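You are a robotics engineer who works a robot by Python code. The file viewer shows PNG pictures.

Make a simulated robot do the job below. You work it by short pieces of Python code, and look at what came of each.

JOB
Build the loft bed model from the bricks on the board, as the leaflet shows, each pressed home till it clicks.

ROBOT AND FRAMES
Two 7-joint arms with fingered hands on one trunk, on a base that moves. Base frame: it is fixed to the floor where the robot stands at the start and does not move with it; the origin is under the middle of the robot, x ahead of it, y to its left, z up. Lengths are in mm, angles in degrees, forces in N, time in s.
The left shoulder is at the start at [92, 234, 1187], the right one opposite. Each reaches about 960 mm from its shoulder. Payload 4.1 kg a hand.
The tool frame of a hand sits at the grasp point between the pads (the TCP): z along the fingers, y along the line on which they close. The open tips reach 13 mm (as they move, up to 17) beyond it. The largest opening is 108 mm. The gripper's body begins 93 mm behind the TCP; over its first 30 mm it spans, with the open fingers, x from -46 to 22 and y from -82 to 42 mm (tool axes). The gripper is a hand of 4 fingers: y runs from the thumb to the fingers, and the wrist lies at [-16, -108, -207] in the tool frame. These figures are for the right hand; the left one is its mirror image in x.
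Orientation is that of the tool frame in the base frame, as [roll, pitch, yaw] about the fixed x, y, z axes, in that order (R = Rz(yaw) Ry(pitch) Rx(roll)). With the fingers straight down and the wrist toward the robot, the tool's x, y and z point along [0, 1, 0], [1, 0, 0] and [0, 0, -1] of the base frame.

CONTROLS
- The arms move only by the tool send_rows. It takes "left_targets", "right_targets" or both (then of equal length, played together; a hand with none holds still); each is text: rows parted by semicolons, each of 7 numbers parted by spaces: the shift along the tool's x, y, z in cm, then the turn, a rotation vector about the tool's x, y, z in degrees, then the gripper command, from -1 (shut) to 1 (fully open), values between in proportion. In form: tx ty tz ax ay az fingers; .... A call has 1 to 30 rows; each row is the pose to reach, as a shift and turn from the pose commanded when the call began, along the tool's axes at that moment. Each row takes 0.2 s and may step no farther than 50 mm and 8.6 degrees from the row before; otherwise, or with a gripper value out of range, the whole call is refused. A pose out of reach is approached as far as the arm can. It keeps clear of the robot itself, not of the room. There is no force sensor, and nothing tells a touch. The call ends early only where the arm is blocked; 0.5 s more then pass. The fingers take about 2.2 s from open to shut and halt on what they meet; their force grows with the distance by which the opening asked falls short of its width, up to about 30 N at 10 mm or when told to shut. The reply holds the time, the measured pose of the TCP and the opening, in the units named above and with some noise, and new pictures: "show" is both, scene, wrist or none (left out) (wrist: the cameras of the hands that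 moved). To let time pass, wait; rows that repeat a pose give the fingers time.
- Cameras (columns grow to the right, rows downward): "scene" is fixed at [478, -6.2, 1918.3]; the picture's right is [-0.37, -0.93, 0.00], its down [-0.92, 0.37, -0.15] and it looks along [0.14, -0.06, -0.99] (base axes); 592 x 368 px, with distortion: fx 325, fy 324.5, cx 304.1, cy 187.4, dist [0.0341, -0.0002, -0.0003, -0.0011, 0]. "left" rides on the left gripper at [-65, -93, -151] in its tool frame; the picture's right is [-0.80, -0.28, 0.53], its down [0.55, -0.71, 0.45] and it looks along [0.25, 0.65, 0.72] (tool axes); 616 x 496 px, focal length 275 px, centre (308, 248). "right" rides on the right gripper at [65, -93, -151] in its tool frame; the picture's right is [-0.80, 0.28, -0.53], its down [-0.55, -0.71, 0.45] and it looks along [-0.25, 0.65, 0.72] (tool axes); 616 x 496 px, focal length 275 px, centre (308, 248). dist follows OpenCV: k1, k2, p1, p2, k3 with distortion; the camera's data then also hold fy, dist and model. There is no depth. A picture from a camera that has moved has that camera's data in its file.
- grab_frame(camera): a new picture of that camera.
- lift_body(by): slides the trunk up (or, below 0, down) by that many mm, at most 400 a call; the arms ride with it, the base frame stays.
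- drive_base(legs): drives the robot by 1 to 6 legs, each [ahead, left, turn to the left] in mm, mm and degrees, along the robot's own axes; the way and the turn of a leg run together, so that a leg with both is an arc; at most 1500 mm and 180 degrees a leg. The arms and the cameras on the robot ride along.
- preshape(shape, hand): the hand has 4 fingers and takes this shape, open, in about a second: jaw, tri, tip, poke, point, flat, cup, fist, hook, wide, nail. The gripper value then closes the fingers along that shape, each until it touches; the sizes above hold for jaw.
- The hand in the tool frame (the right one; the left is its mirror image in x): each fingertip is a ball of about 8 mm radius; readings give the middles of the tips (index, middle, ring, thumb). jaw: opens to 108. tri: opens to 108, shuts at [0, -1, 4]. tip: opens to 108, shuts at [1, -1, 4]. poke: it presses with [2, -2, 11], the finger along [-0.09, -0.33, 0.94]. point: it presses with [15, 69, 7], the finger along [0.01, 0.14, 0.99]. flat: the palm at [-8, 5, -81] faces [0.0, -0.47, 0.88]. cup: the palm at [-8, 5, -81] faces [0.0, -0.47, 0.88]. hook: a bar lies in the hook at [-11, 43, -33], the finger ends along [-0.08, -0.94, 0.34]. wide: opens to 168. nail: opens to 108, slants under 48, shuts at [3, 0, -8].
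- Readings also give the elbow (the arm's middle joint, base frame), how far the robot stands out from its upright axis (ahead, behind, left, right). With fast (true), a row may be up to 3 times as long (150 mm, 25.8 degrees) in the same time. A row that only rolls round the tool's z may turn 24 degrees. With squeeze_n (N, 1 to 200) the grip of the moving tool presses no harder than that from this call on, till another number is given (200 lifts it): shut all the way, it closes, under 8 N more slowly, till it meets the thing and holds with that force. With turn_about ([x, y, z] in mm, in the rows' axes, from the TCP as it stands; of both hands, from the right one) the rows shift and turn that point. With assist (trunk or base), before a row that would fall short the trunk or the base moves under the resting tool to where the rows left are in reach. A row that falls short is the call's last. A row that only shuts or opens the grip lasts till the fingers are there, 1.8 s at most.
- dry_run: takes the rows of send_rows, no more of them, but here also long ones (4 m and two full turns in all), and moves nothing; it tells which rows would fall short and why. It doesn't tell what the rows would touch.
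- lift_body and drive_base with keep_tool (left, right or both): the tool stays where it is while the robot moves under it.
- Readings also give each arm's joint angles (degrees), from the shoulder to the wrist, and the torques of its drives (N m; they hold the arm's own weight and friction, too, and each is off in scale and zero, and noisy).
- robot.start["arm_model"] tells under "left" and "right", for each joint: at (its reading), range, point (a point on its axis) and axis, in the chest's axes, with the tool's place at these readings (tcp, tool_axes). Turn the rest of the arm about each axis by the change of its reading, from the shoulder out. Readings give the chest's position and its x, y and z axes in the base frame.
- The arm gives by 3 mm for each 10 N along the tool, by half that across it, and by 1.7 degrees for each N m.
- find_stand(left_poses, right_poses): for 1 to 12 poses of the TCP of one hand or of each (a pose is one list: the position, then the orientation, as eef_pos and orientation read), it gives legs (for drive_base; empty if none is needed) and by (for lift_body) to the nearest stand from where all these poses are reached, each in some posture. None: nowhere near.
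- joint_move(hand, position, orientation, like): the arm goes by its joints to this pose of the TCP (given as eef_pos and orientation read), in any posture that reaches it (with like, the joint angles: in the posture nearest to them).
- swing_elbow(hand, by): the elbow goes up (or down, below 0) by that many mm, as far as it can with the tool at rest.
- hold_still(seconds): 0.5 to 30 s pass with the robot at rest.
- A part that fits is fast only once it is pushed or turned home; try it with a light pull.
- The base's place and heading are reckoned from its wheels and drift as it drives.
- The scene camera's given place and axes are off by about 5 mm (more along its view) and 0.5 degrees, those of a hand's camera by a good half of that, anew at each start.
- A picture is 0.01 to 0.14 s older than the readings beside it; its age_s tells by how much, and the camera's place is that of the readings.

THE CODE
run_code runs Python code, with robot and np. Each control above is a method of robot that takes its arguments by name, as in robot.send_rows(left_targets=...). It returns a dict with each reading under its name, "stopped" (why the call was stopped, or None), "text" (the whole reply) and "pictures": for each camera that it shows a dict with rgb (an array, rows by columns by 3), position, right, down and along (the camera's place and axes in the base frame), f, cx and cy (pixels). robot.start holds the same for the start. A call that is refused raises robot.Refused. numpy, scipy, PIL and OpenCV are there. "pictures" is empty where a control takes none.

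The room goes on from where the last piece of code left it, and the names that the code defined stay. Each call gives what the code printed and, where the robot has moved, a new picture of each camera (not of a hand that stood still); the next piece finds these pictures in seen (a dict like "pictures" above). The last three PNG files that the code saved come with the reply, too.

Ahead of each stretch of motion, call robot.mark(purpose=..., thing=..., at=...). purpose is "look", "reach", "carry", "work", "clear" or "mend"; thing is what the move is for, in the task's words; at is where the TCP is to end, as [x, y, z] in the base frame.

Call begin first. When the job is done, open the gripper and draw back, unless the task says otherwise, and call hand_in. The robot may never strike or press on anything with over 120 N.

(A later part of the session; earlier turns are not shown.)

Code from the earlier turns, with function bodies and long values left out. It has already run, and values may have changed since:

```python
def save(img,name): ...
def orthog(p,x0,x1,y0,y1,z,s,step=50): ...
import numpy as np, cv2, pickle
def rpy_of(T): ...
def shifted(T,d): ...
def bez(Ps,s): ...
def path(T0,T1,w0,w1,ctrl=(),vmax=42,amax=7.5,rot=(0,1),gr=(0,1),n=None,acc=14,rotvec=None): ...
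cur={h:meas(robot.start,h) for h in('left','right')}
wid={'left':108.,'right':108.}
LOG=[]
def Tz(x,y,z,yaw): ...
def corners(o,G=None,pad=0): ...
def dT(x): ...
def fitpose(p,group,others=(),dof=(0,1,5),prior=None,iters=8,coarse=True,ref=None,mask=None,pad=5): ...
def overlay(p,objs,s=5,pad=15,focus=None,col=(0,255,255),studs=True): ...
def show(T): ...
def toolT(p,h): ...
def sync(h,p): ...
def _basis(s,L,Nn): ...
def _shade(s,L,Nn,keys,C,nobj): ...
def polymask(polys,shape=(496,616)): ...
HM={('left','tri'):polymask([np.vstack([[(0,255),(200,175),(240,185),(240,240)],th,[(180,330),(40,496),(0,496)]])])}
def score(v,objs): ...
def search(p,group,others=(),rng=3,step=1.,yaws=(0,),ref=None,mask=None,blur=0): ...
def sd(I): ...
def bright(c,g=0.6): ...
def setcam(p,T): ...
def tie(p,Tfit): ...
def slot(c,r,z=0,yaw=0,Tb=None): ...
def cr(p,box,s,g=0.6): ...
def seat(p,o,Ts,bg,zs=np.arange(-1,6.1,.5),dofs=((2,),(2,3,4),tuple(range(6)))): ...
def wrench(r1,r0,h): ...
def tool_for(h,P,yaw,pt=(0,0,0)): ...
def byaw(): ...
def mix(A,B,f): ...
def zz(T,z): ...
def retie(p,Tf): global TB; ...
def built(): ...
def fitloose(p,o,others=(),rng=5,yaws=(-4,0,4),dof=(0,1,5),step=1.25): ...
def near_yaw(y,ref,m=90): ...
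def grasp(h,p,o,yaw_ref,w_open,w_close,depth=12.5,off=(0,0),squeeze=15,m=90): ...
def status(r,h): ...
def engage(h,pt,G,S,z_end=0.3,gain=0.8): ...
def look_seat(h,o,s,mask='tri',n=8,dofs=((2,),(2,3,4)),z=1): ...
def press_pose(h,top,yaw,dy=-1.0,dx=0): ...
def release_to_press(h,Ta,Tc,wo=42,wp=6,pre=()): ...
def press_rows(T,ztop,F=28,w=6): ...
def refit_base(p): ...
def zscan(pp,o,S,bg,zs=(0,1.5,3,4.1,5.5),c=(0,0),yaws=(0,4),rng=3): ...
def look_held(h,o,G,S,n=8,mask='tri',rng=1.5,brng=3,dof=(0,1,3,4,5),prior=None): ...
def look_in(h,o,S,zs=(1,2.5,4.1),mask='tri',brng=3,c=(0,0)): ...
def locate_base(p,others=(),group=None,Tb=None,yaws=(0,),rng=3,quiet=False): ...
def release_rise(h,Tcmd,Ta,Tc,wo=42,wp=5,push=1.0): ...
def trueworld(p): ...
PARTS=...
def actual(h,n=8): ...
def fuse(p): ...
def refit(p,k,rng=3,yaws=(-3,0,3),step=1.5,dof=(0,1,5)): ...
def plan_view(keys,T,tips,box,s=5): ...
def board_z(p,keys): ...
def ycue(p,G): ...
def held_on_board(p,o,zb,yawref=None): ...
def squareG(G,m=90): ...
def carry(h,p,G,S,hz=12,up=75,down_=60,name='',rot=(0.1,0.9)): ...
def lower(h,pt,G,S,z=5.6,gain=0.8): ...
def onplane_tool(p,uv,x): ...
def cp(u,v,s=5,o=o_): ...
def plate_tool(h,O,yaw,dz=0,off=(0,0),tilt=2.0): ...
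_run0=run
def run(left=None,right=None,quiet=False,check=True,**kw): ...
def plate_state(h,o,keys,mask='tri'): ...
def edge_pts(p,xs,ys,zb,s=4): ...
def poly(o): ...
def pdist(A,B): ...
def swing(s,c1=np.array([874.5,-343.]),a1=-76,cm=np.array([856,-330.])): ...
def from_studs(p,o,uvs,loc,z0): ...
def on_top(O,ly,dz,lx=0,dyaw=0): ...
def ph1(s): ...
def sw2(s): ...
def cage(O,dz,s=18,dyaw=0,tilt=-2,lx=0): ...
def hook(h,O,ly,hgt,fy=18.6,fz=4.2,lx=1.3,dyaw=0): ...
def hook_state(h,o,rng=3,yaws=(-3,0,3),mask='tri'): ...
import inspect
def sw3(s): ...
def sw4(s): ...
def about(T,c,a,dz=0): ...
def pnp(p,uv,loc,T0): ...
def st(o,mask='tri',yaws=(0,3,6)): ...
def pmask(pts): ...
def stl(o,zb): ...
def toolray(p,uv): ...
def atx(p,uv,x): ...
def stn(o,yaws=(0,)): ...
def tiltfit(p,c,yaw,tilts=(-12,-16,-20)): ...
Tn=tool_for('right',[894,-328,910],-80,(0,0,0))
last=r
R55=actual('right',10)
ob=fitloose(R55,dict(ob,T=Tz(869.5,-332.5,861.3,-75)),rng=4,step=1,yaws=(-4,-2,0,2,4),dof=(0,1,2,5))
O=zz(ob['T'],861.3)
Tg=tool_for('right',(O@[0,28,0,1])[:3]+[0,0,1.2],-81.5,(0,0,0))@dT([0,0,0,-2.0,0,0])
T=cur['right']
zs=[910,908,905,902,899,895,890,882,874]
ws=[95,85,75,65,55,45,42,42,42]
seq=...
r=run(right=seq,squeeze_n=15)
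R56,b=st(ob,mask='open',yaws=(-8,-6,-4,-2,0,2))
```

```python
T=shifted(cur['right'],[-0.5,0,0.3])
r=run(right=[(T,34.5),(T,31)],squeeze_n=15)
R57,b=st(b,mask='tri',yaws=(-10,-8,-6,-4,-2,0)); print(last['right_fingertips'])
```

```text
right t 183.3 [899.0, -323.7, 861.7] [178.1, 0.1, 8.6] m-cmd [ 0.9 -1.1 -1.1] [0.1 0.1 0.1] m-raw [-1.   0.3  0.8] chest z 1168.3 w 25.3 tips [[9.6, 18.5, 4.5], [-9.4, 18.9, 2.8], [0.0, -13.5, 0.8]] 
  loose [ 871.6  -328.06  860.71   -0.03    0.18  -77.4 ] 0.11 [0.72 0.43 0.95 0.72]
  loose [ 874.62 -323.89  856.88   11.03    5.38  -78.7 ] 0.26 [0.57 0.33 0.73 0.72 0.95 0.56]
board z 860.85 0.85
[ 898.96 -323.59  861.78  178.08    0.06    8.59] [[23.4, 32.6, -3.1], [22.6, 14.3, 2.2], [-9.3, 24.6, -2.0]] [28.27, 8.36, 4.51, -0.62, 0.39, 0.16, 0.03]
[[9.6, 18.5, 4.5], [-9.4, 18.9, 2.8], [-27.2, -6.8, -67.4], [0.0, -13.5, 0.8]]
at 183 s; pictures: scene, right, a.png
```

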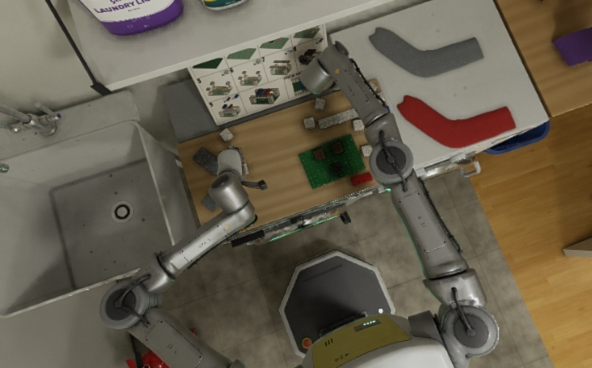

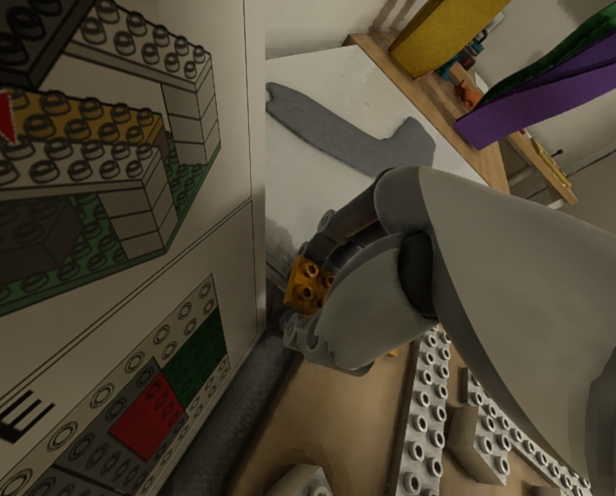

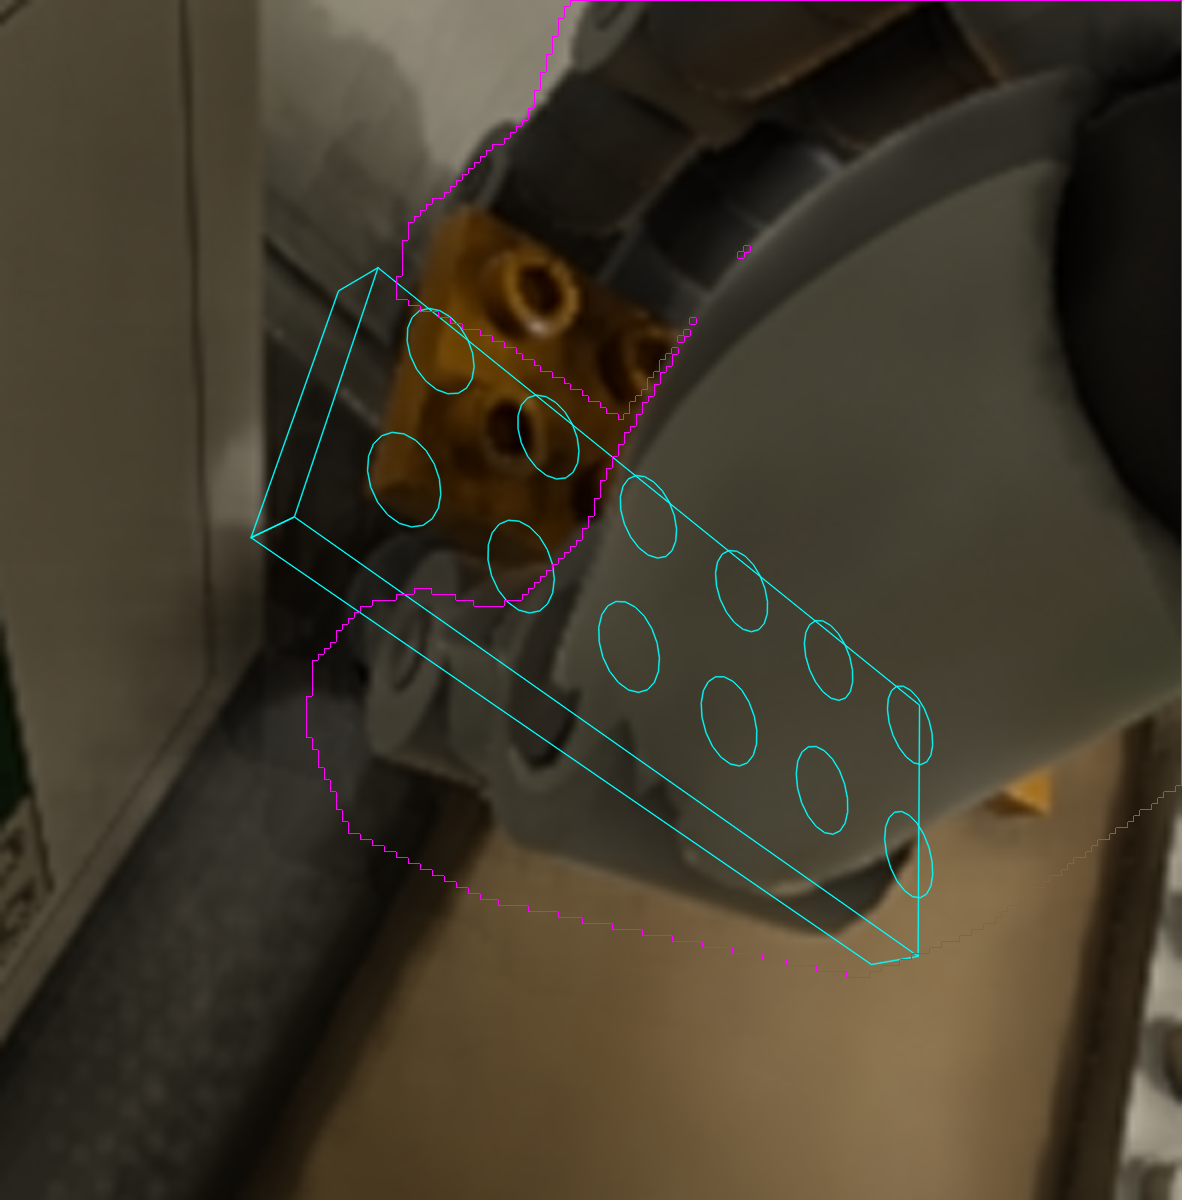

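```python
m=pmask([(300,250),(322,268),(330,280),(317,300),(310,318),(298,314),(283,310),(272,335),(275,365),(370,385),(380,358),(400,345),(616,300),(616,150),(300,150)])
R57['hand']=m
save(cr(R57,(250,230,410,380),8,0.5),'b.png')
out=[]
for tilt in (0,5,10):
    for zc in (866,872):
        T0=Tz(872,-328,zc,-80)@dT([0,0,0,tilt,0,0])
        T0=search(R57,[dict(ob,T=T0)],(),rng=6,step=1.5,yaws=(-3,0,3))
        T,I,e=fitpose(R57,[dict(ob,T=T0)],(),dof=range(6),coarse=False,iters=15)
        print(tilt,zc,show(T),round(e,3),sd(I)); out.append((e,T))
T=max(out,key=lambda t:t[0])[1]; Tt=toolT(R57,'right')
print([(np.linalg.inv(T)@Tt@[*t,1])[:3].round(1).tolist() for t in R57['tips'][[0,1,3]]])
print(corners(dict(ob,T=T))[::2,:3].round(1))
save(overlay(R57,[dict(ob,T=T)],s=6,pad=40),'a.png')
```

```text
0 866 [ 870.74 -332.28  870.42    6.43    0.48  -76.07] 0.48 [0.24 0.16 0.27 0.17 0.33 0.19]
0 872 [ 869.56 -335.01  871.66    1.57   -0.97  -75.24] 0.505 [0.21 0.19 0.25 0.17 0.37 0.15]
5 866 [ 870.95 -335.1   867.34    8.15   -1.24  -74.7 ] 0.573 [0.22 0.17 0.25 0.24 0.3  0.19]
5 872 [ 870.45 -335.83  868.93    5.45   -1.64  -74.21] 0.529 [0.2  0.19 0.26 0.22 0.3  0.16]
10 866 [ 871.08 -335.8   867.84    7.53   -2.32  -73.94] 0.606 [0.24 0.18 0.24 0.25 0.32 0.22]
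10 872 [ 871.27 -333.53  867.99    8.89   -0.33  -75.27] 0.567 [0.22 0.19 0.22 0.17 0.28 0.18]
[[15.3, 35.6, -15.4], [13.2, 17.1, -11.1], [-17.7, 30.8, -10.7]]
[[ 821.  -333.8  860.9]
 [ 912.3 -307.   873.5]
 [ 829.8 -364.6  862.2]
 [ 921.2 -337.8  874.8]]
at 183 s; pictures: b.png, a.png
```

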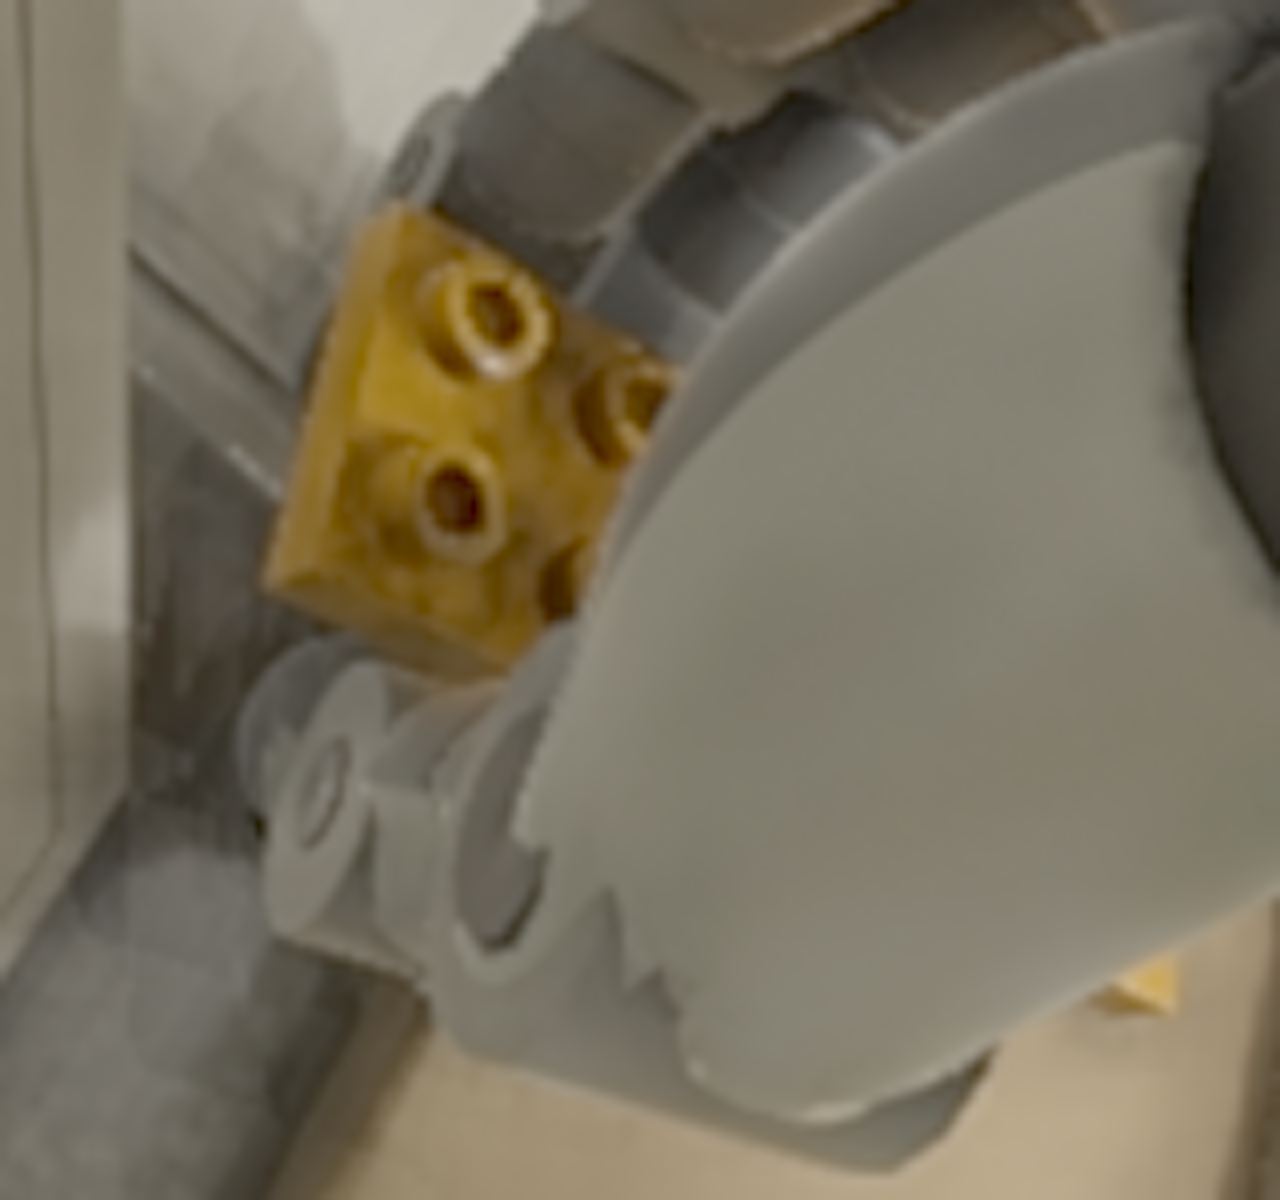

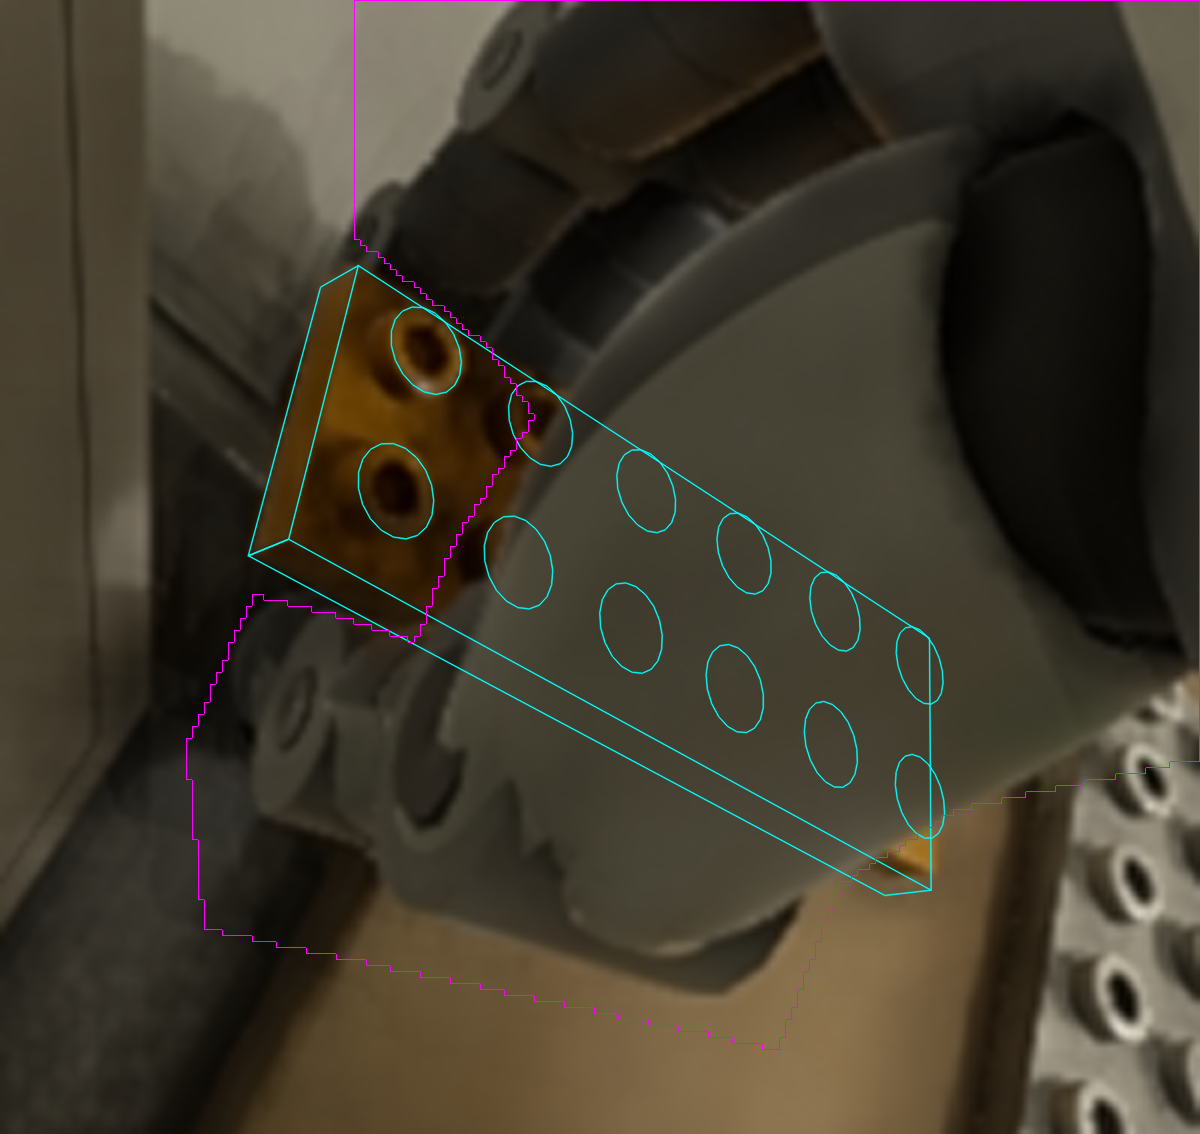

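```python
Tp=T.copy(); T=cur['right']; print(show(T),wid)
robot.mark(purpose='mend',thing='orange plate',at=list(shifted(T,[0,0,12])[:3,3]))
r=run(right=[(shifted(T,[0,0,z]),31) for z in (2,6,10,12)],squeeze_n=15)
R58=actual('right',10); R58['hand']=m; print(R58['tips'])
save(cr(R58,(250,230,430,390),7,0.5),'b.png')
def cradlefit(p,inits):
    out=[]
    for T0 in inits:
        T0=search(p,[dict(ob,T=T0)],(),rng=5,step=1.25,yaws=(-3,0,3))
        T,I,e=fitpose(p,[dict(ob,T=T0)],(),dof=range(6),coarse=False,iters=15)
        print(show(T),round(e,3),sd(I)); out.append((e,T))
    T=max(out,key=lambda t:t[0])[1]; Tt=toolT(p,'right')
    print([(np.linalg.inv(T)@Tt@[*t,1])[:3].round(1).tolist() for t in p['tips'][[0,1,3]]])
    print(corners(dict(ob,T=T))[::2,:3].round(1))
    save(overlay(p,[dict(ob,T=T)],s=6,pad=40),'a.png'); return T
Tq=cradlefit(R58,[shifted(Tp,[0,0,12])@dT([0,28,0,0,0,0])@dT([0,0,0,a,0,0])@dT([0,-28,0,0,0,0]) for a in (-7,-3,0,3,6,9)])
```

```text
[ 898.11 -322.58  862.8   178.      0.      8.5 ] {'left': np.float64(44.0), 'right': 31}
right t 185.4 [897.2, -323.0, 875.0] [178.1, 0.1, 8.6] m-cmd [-0.9 -0.4  0.2] [0.1 0.1 0.1] m-raw [-2.9  1.   2.1] chest z 1168.1 w 32.0 tips [[9.2, 23.5, 3.9], [-9.0, 23.0, 4.4], [-0.7, -23.0, 3.0]] 
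[[  9.2  23.5   3.9]
 [ -9.   23.    4.4]
 [-26.9  -7.8 -59.5]
 [ -0.7 -23.    3. ]]
[ 877.79 -331.06  887.22    2.74    2.23  -68.94] 0.238 [0.36 0.31 0.64 0.7  0.63 0.42]
[ 874.06 -335.82  891.13    7.72   -6.57  -75.6 ] 0.28 [0.47 0.38 0.68 0.53 0.96 0.34]
[ 873.61 -348.32  876.08   12.99  -11.14  -73.  ] 0.297 [0.79 0.44 1.15 1.14 1.08 0.63]
[ 875.83 -343.16  884.88   12.76  -14.08  -73.19] 0.32 [0.93 0.4  1.21 1.33 1.27 0.79]
[ 874.17 -340.07  886.96    9.57   -7.77  -74.25] 0.322 [0.76 0.62 1.2  1.01 0.96 0.68]
[ 873.02 -340.57  886.45    7.82   -3.98  -74.14] 0.321 [0.96 0.62 0.99 0.89 1.01 0.83]
[[12.3, 30.2, -22.7], [9.5, 12.4, -19.8], [-34.7, 27.2, -16.3]]
[[ 824.6 -338.7  876.9]
 [ 915.1 -310.9  892.7]
 [ 833.2 -369.2  881.2]
 [ 923.7 -341.4  897. ]]
at 185 s; pictures: scene, right, b.png, a.png
```

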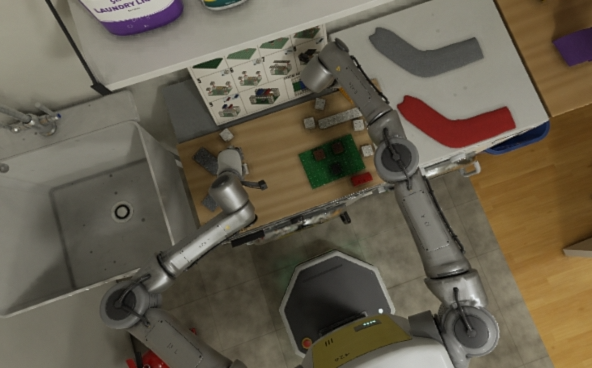

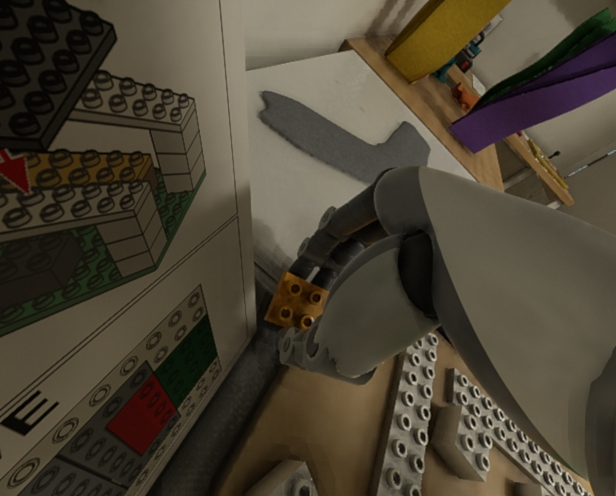

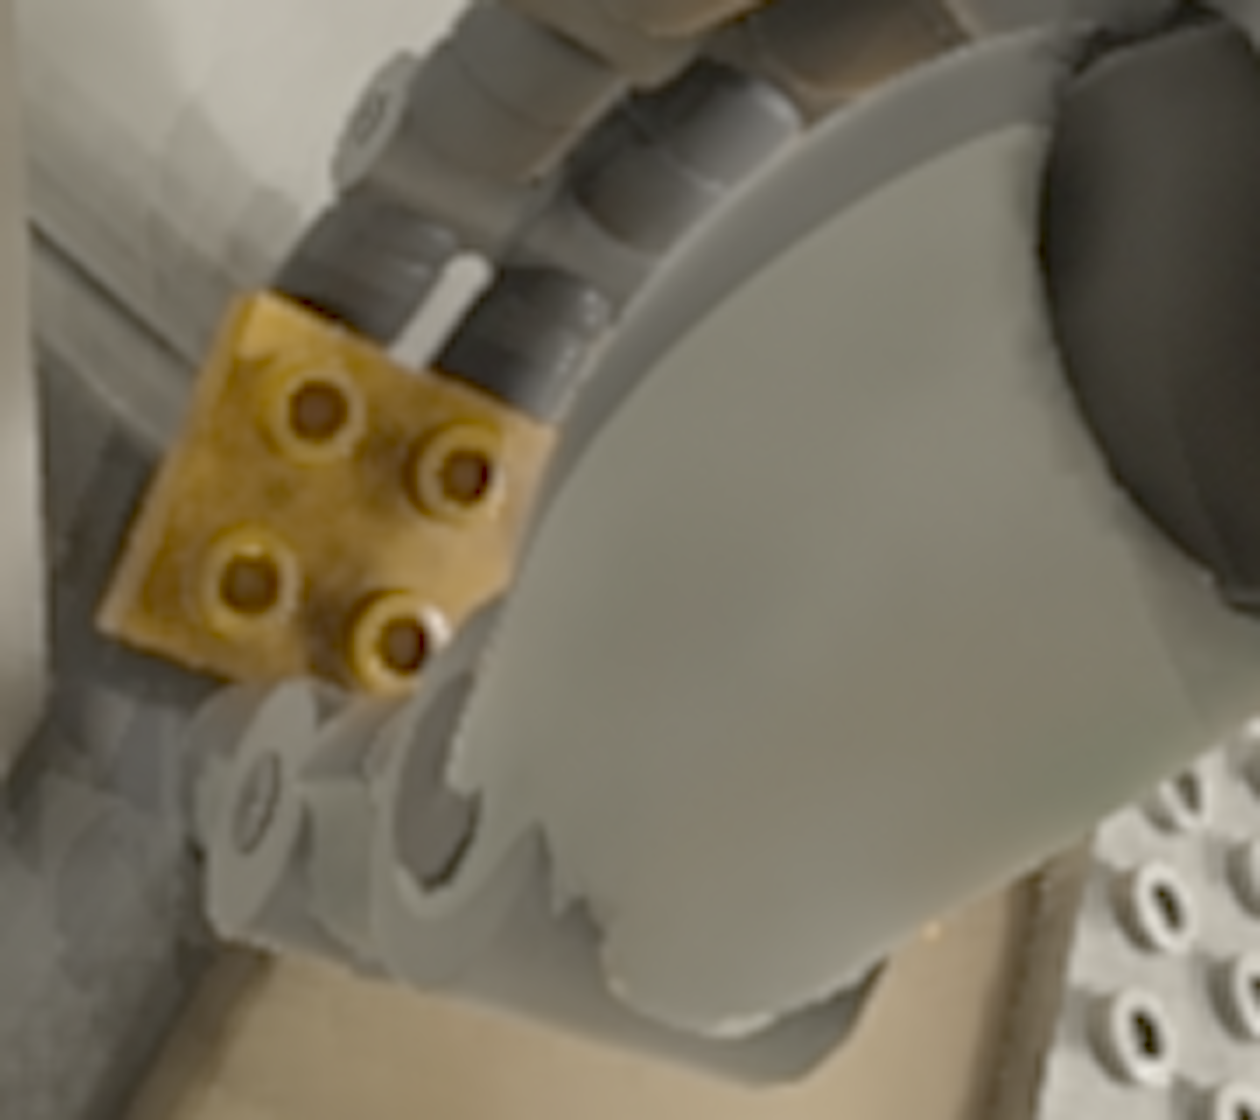

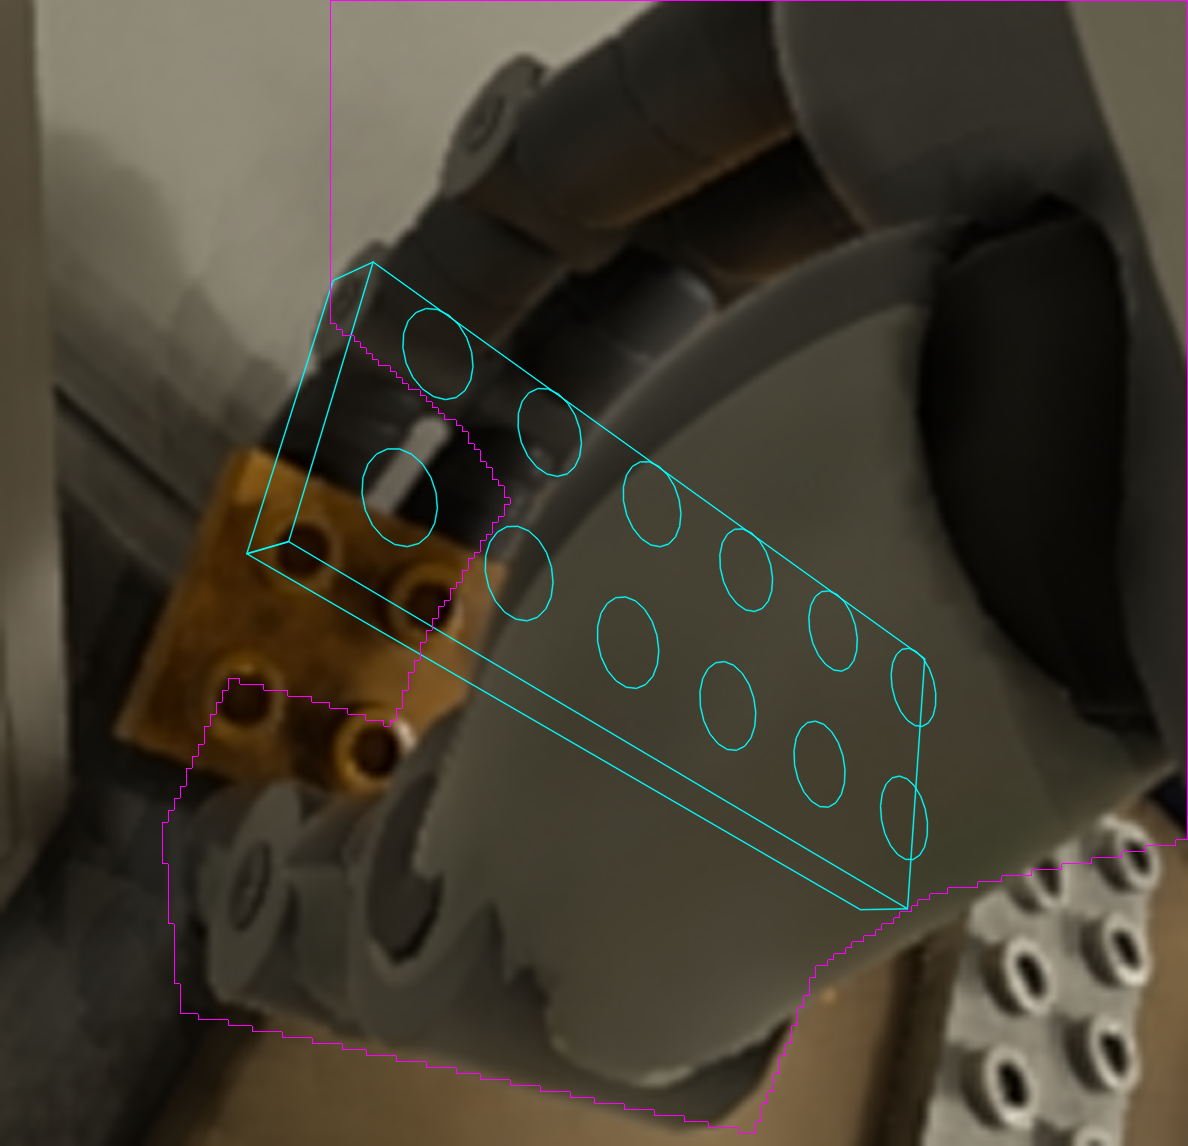

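```python
R58['hand']=pmask([(292,262),(290,270),(328,288),(321,314),(308,329),(294,326),(278,327),(272,335),(275,365),(370,385),(380,358),(400,345),(616,300),(616,150),(300,150)])
Tq=cradlefit(R58,[Tz(871,-331,z,-77)@dT([0,0,0,a,0,0]) for z,a in ((861.5,0),(864,3.5),(866,6),(868,8))])
```

```text
[ 868.67 -331.6   868.68    1.25  -21.59  -74.03] 0.596 [0.17 0.14 0.25 0.21 0.36 0.14]
[ 869.47 -331.67  870.22    1.33  -23.56  -72.79] 0.679 [0.14 0.14 0.22 0.21 0.32 0.13]
[ 869.7  -332.16  870.07    1.61  -24.36  -72.26] 0.692 [0.15 0.14 0.2  0.23 0.32 0.15]
[ 869.38 -331.27  869.58    2.11  -21.88  -73.43] 0.656 [0.17 0.16 0.21 0.22 0.36 0.15]
[[22.9, 34.6, -9.8], [19.7, 16.7, -8.4], [-20.6, 32.8, 9.2]]
[[ 819.7 -333.4  862.2]
 [ 910.8 -303.1  864.7]
 [ 828.6 -361.2  875.4]
 [ 919.7 -330.9  877.9]]
at 185 s; pictures: a.png
```

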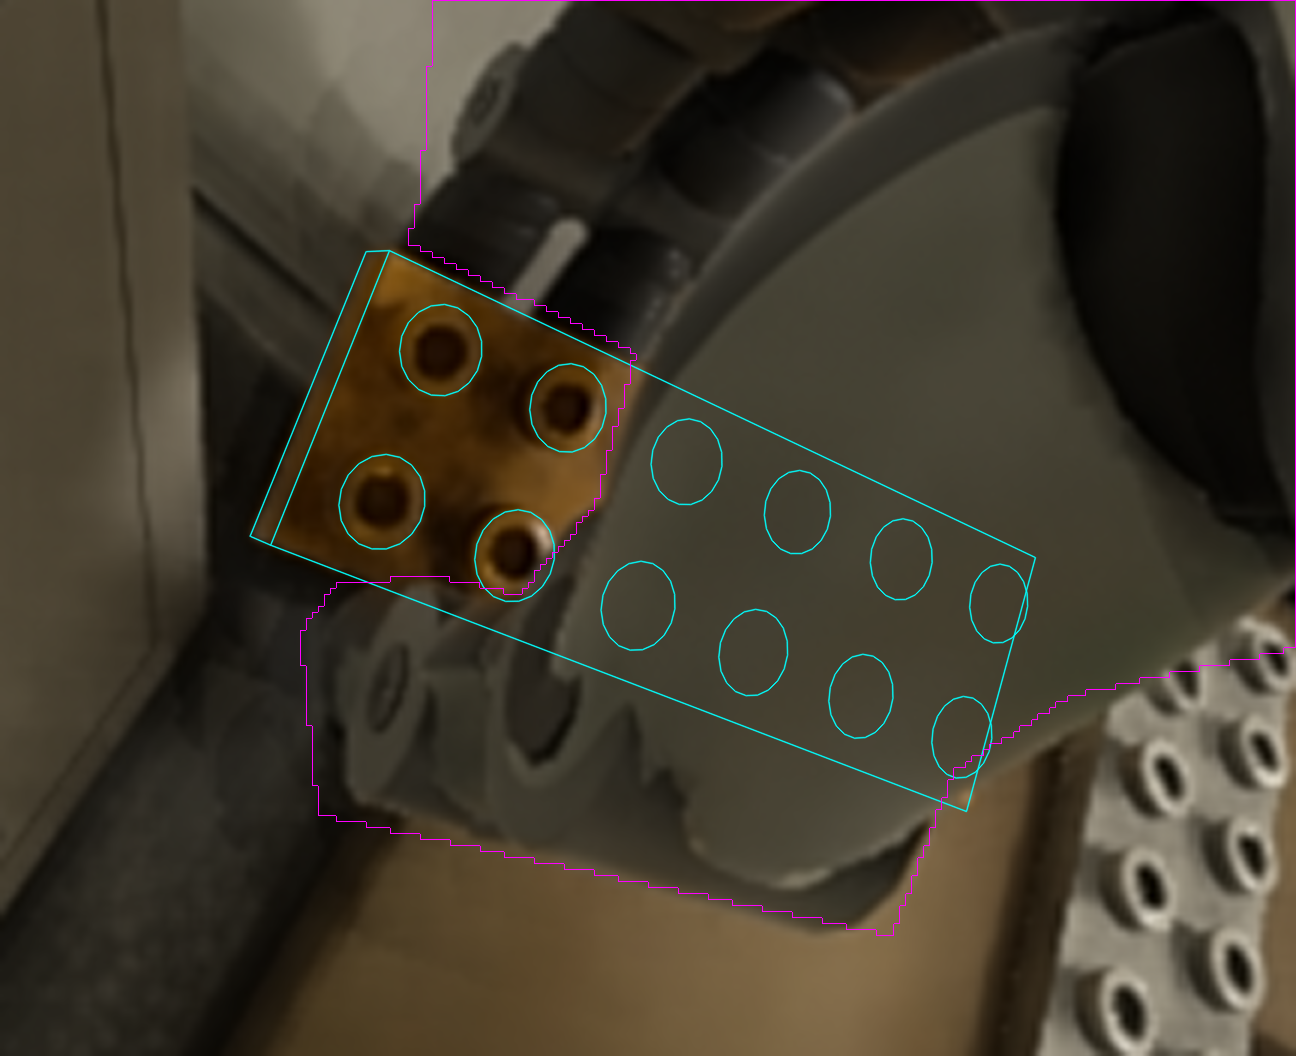

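```python
T=cur['right']; O=Tz(870,-332.5,861.4,-74)
Th=hook('right',O,-24,27)
robot.mark(purpose='mend',thing='orange plate',at=list(Th[:3,3]))
T1=shifted(T,[0,0,-8])
seq=[(shifted(T,[0,0,-4]),31),(T1,31),(T1,37),(T1,43)]+path(T1,Th,43,21,ctrl=[T1[:3,3]+[0,0,32],Th[:3,3]+[14,4,8]],vmax=18,acc=8,rot=(0.3,1),gr=(0.5,0.9))
r=run(right=seq)
R59,ob=hook_state('right',dict(ob,T=O),rng=6,yaws=(-6,-3,0,3,6),mask='hook'); zb=board_z(R59,['W6','RA'])
save(overlay(R59,[ob],s=6,pad=40),'a.png')
save(bright(orthog(R59,820,990,-440,-260,850,6,step=10)),'b.png')
```

```text
right t 189.2 [842.9, -322.6, 892.5] [180.0, 0.2, 16.2] m-cmd [ 0.7 -0.1 -0.1] [-0.1  0.2  0.2] m-raw [-1.3  1.7  1.5] chest z 1168.4 w 21.2 tips [[8.7, 18.0, 4.8], [-8.9, 17.6, 3.8], [-0.5, -18.2, 2.6]] 
  loose [ 867.34 -331.96  860.59    0.      0.    -72.56] 0.72 [0.08 0.03 0.12 0.05]
tips in part frame [[1.9, -12.8, 26.5], [1.2, -30.4, 27.6], [-34.4, -21.2, 28.7]]
board z 861.83 0.86
at 189 s; pictures: scene, right, a.png, b.png
```

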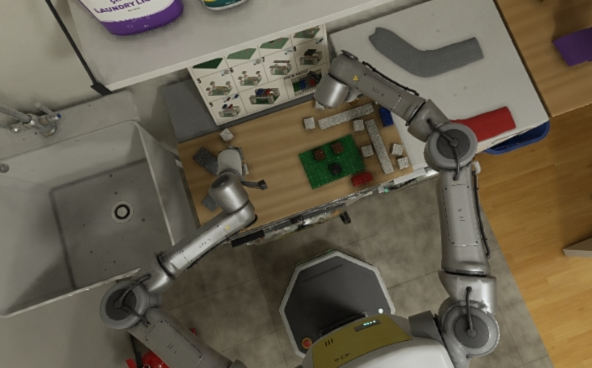

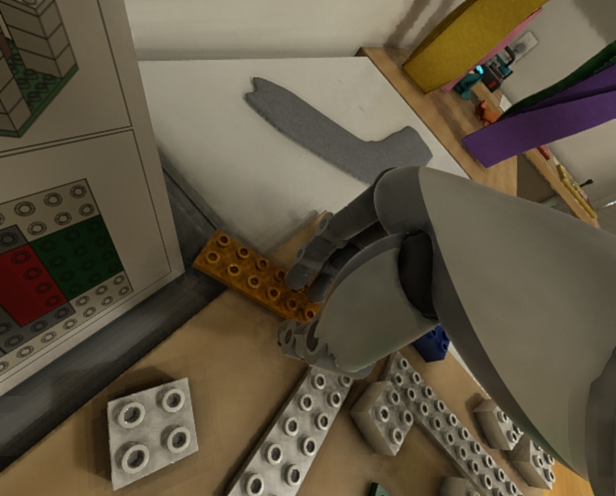

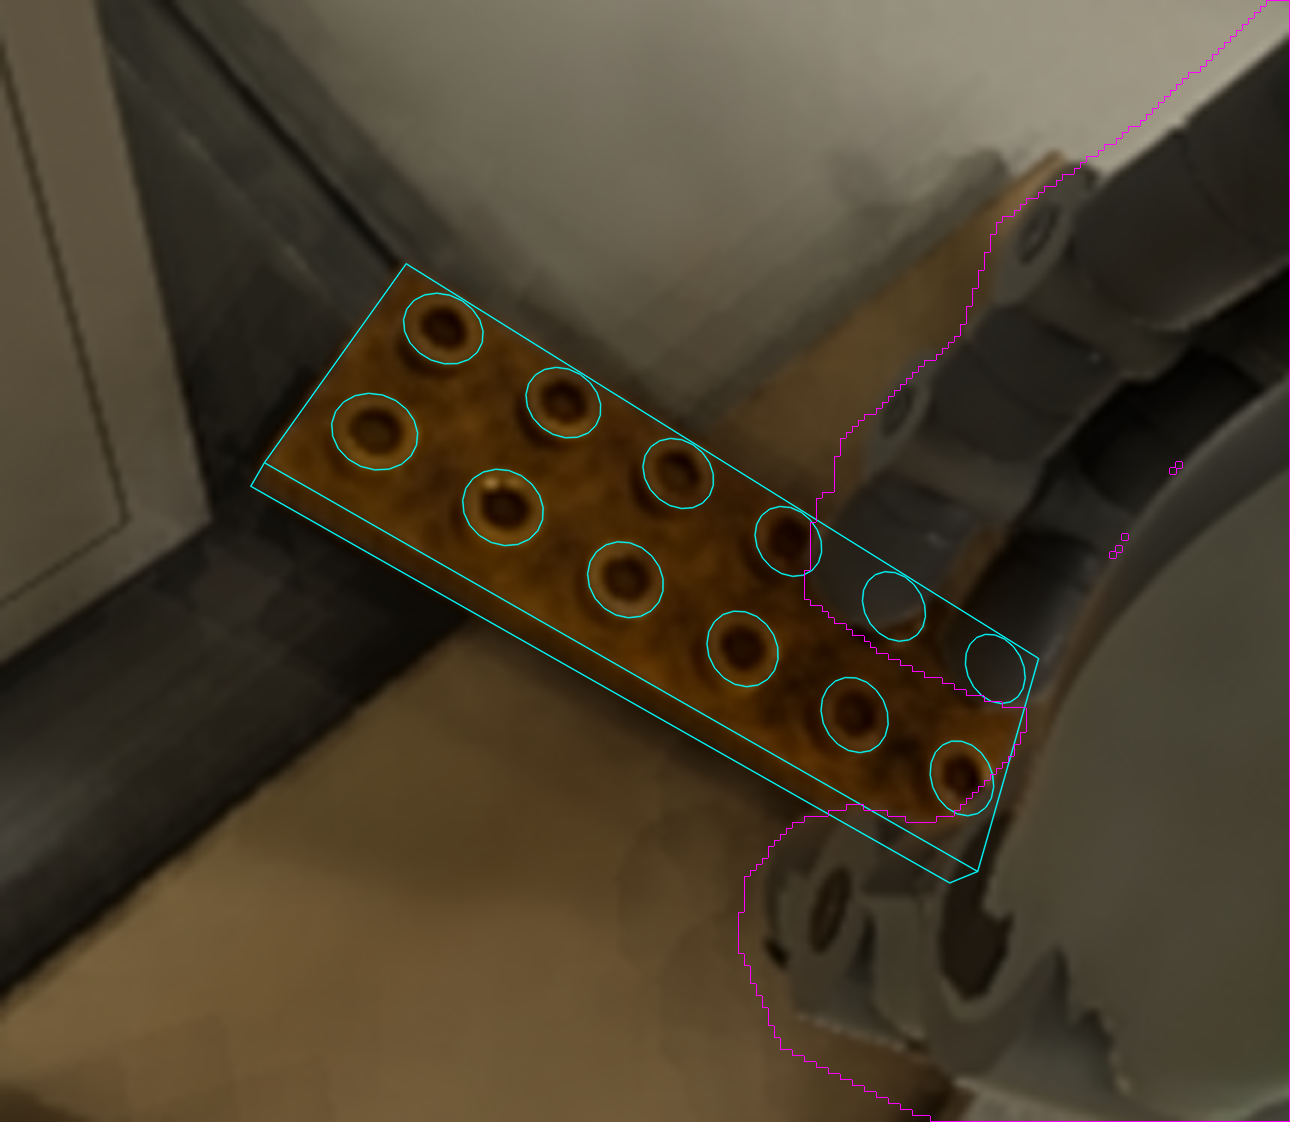

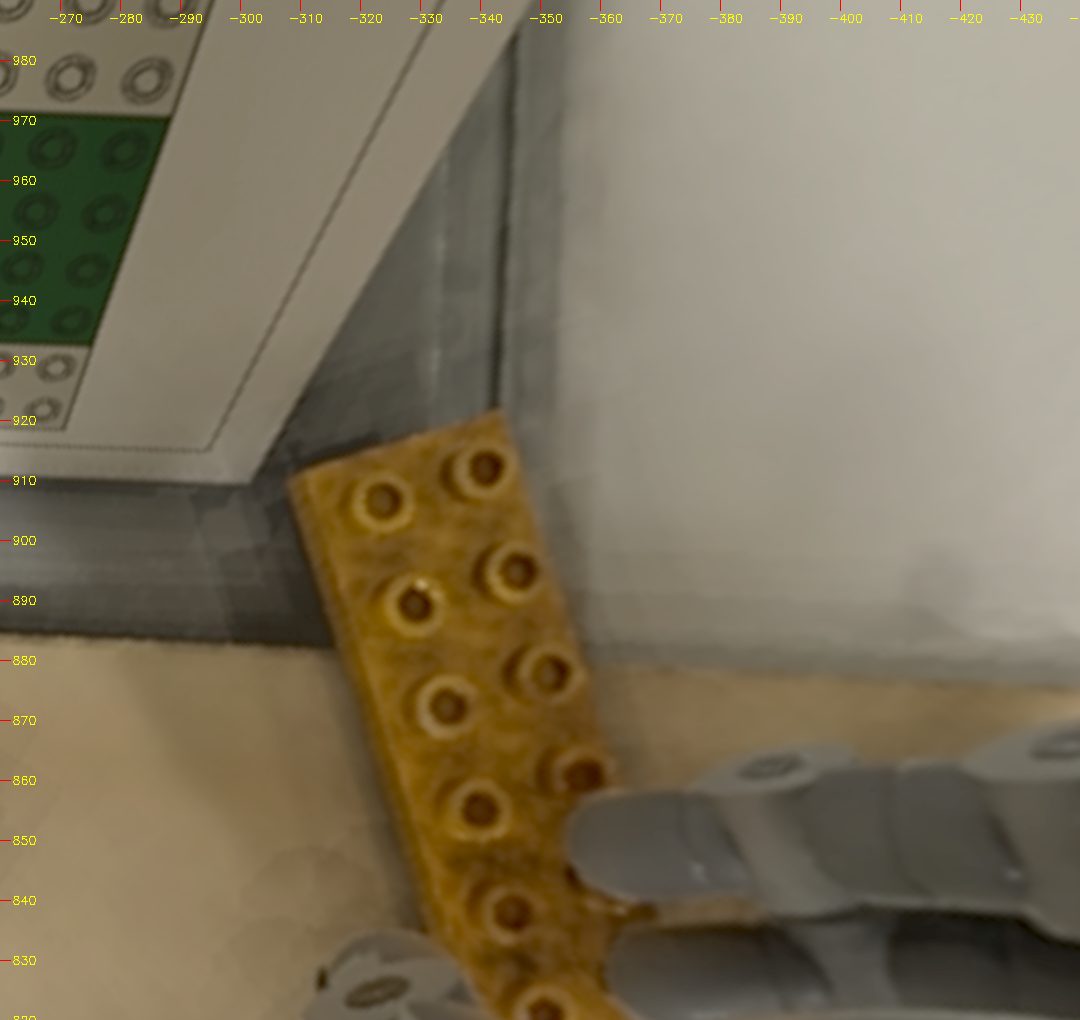

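```python
O0=zz(ob['T'],861.2); a0=rpy_of(O0)[2]; c0=O0[:2,3].copy()
def sw5(s): return Tz(*bez([c0,c0+[14,-8],[892,-353],[904.5,-359]],s),861.2,a0)
for s in np.linspace(0,1,6): print(round(pdist(poly(dict(ob,T=sw5(s))),poly(PARTS['W9'])),1),end=' ')
sync('right',R59)
robot.mark(purpose='mend',thing='orange plate',at=list(hook('right',sw5(1),-24,17)[:3,3]))
seq=[(hook('right',sw5(0),-24,22),21),(hook('right',sw5(0),-24,18),21),(hook('right',sw5(0),-24,16.9),21)]
seq+=[(hook('right',sw5(s),-24,16.9),21) for s in (0.05,0.15,0.3,0.47,0.64,0.8,0.93,1.0)]
r=run(right=seq)
R60,b=hook_state('right',dict(ob,T=sw5(0.96)),rng=4.5,yaws=(-9,-6,-3,0,3,6,9),mask='hook'); zb=board_z(R60,['W6','RA']); print(last['right_joint torques'])
save(overlay(R60,[b],s=6,pad=40),'a.png')
```

```text
36.0 28.6 20.7 12.8 6.9 9.7 right t 191.7 [875.8, -350.4, 884.3] [-179.9, -0.4, 17.2] m-cmd [-0.6 -0.7  2. ] [ 0.2 -0.4 -0.2] m-raw [-2.5  0.7  2.9] chest z 1168.4 w 21.1 tips [[8.7, 18.0, 4.8], [-8.9, 16.8, 3.8], [-0.5, -18.2, 2.6]] 
  loose [ 897.84 -357.53  858.31    0.      0.    -66.62] 0.41 [0.15 0.08 0.25 0.1 ]
tips in part frame [[2.9, -9.9, 21.0], [-0.1, -27.3, 21.9], [-34.0, -15.2, 23.2]]
board z 862.01 0.81
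[27.72, 8.83, 8.61, -0.26, 0.11, -0.09, 0.18]
at 192 s; pictures: scene, right, a.png
```

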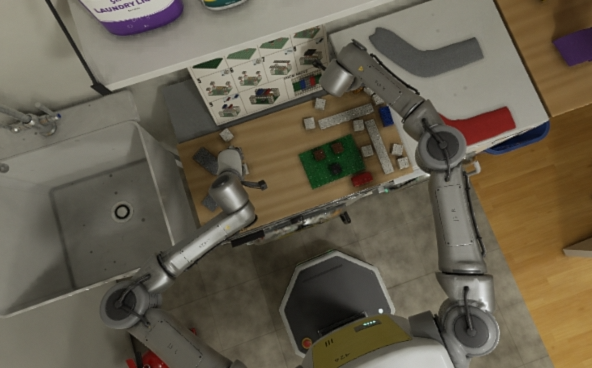

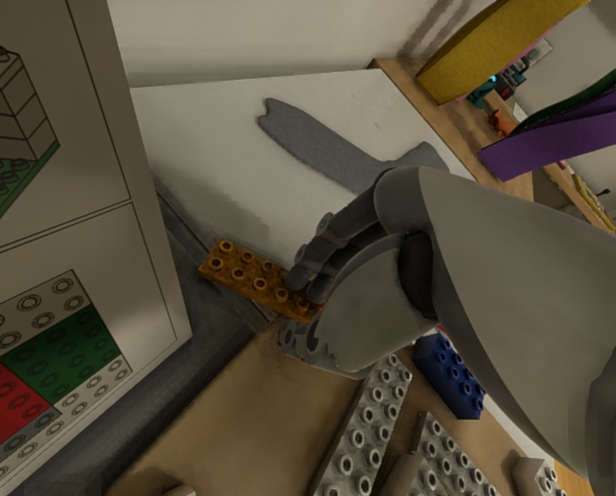

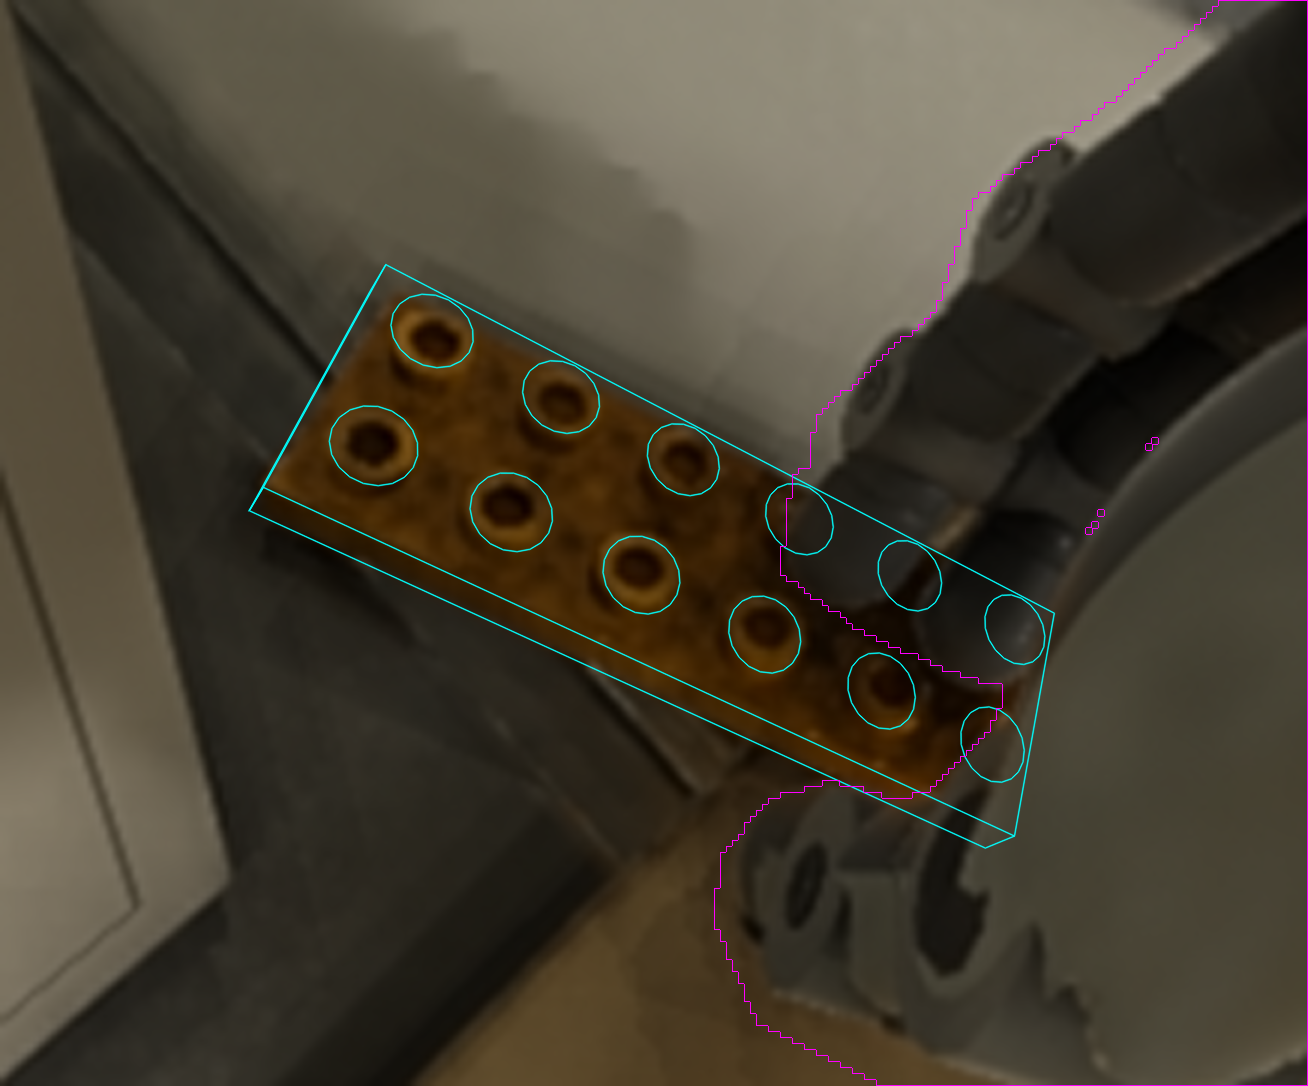

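```python
b6=fitloose(R60,dict(b,T=b['T']@dT([0,0,0,-4,3,0])),rng=1,step=1,yaws=(0,),dof=range(6)); b6=fitloose(R60,b6,rng=0,yaws=(0,),dof=range(6))
print(corners(b6)[::2,:3].round(1))
sync('right',R60); T=cur['right']
c=b6['T'][:3,3]; yw=rpy_of(b6['T'])[2]
Tg=tool_for('right',[c[0]+1.5,c[1]+0.5,886],yw,(0,0,0))
robot.mark(purpose='mend',thing='orange plate',at=list(Tg[:3,3]-[0,0,22]))
seq=[(shifted(T,[0,0,2]),21),(shifted(T,[0,0,6]),21)]+path(shifted(T,[0,0,6]),Tg,21,41,ctrl=[T[:3,3]+[0,0,18],Tg[:3,3]+[-5,0,9]],vmax=14,acc=8,rot=(0.2,1),gr=(0.3,0.9))
r=run(right=seq)
R61=actual('right',10); R61['hand']=HM['right','open']
Tq=cradlefit(R61,[Tz(c[0],c[1],z,yw)@dT([0,0,0,a,rl,0]) for z,a,rl in ((858.5,-9,4),(859,-8,3),(858,-10,5))]); zb=board_z(R61,['W6','RA'])
save(bright(orthog(R61,840,970,-420,-290,861.3,7,step=10)),'b.png')
```

```text
loose [ 896.06 -357.56  858.84   -9.03    3.33  -71.37] 0.62 [0.13 0.05 0.18 0.22 0.21 0.14]
  loose [ 896.15 -357.51  858.82   -8.37    3.35  -71.  ] 0.63 [0.13 0.05 0.18 0.22 0.21 0.15]
[[ 846.2 -358.3  866.7]
 [ 935.7 -326.6  852.8]
 [ 856.6 -388.5  864.9]
 [ 946.1 -356.8  850.9]]
right t 193.4 [899.8, -356.7, 885.1] [179.8, 0.1, 19.2] m-cmd [ 2.2  0.3 -0.9] [-0.2  0.   0.2] m-raw [-0.   1.7  1.9] chest z 1168.4 w 39.5 tips [[9.3, 27.9, 5.2], [-9.5, 27.9, 3.6], [-1.8, -29.0, 3.0]] 
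[ 897.22 -357.3   858.67   -9.19    4.25  -71.51] 0.753 [0.11 0.05 0.16 0.18 0.16 0.11]
[ 897.17 -357.39  858.58   -9.61    4.14  -71.7 ] 0.75 [0.11 0.04 0.16 0.17 0.16 0.11]
[ 897.18 -357.51  858.4    -9.45    3.98  -71.6 ] 0.749 [0.11 0.05 0.16 0.19 0.17 0.12]
[[26.2, 8.1, 24.7], [26.3, -10.7, 23.4], [-30.6, -3.2, 20.7]]
[[ 847.4 -357.7  867.5]
 [ 936.9 -326.6  852.2]
 [ 857.5 -388.   865.1]
 [ 947.  -356.9  849.8]]
board z 862.2 0.84
at 193 s; pictures: scene, right, a.png, b.png
```

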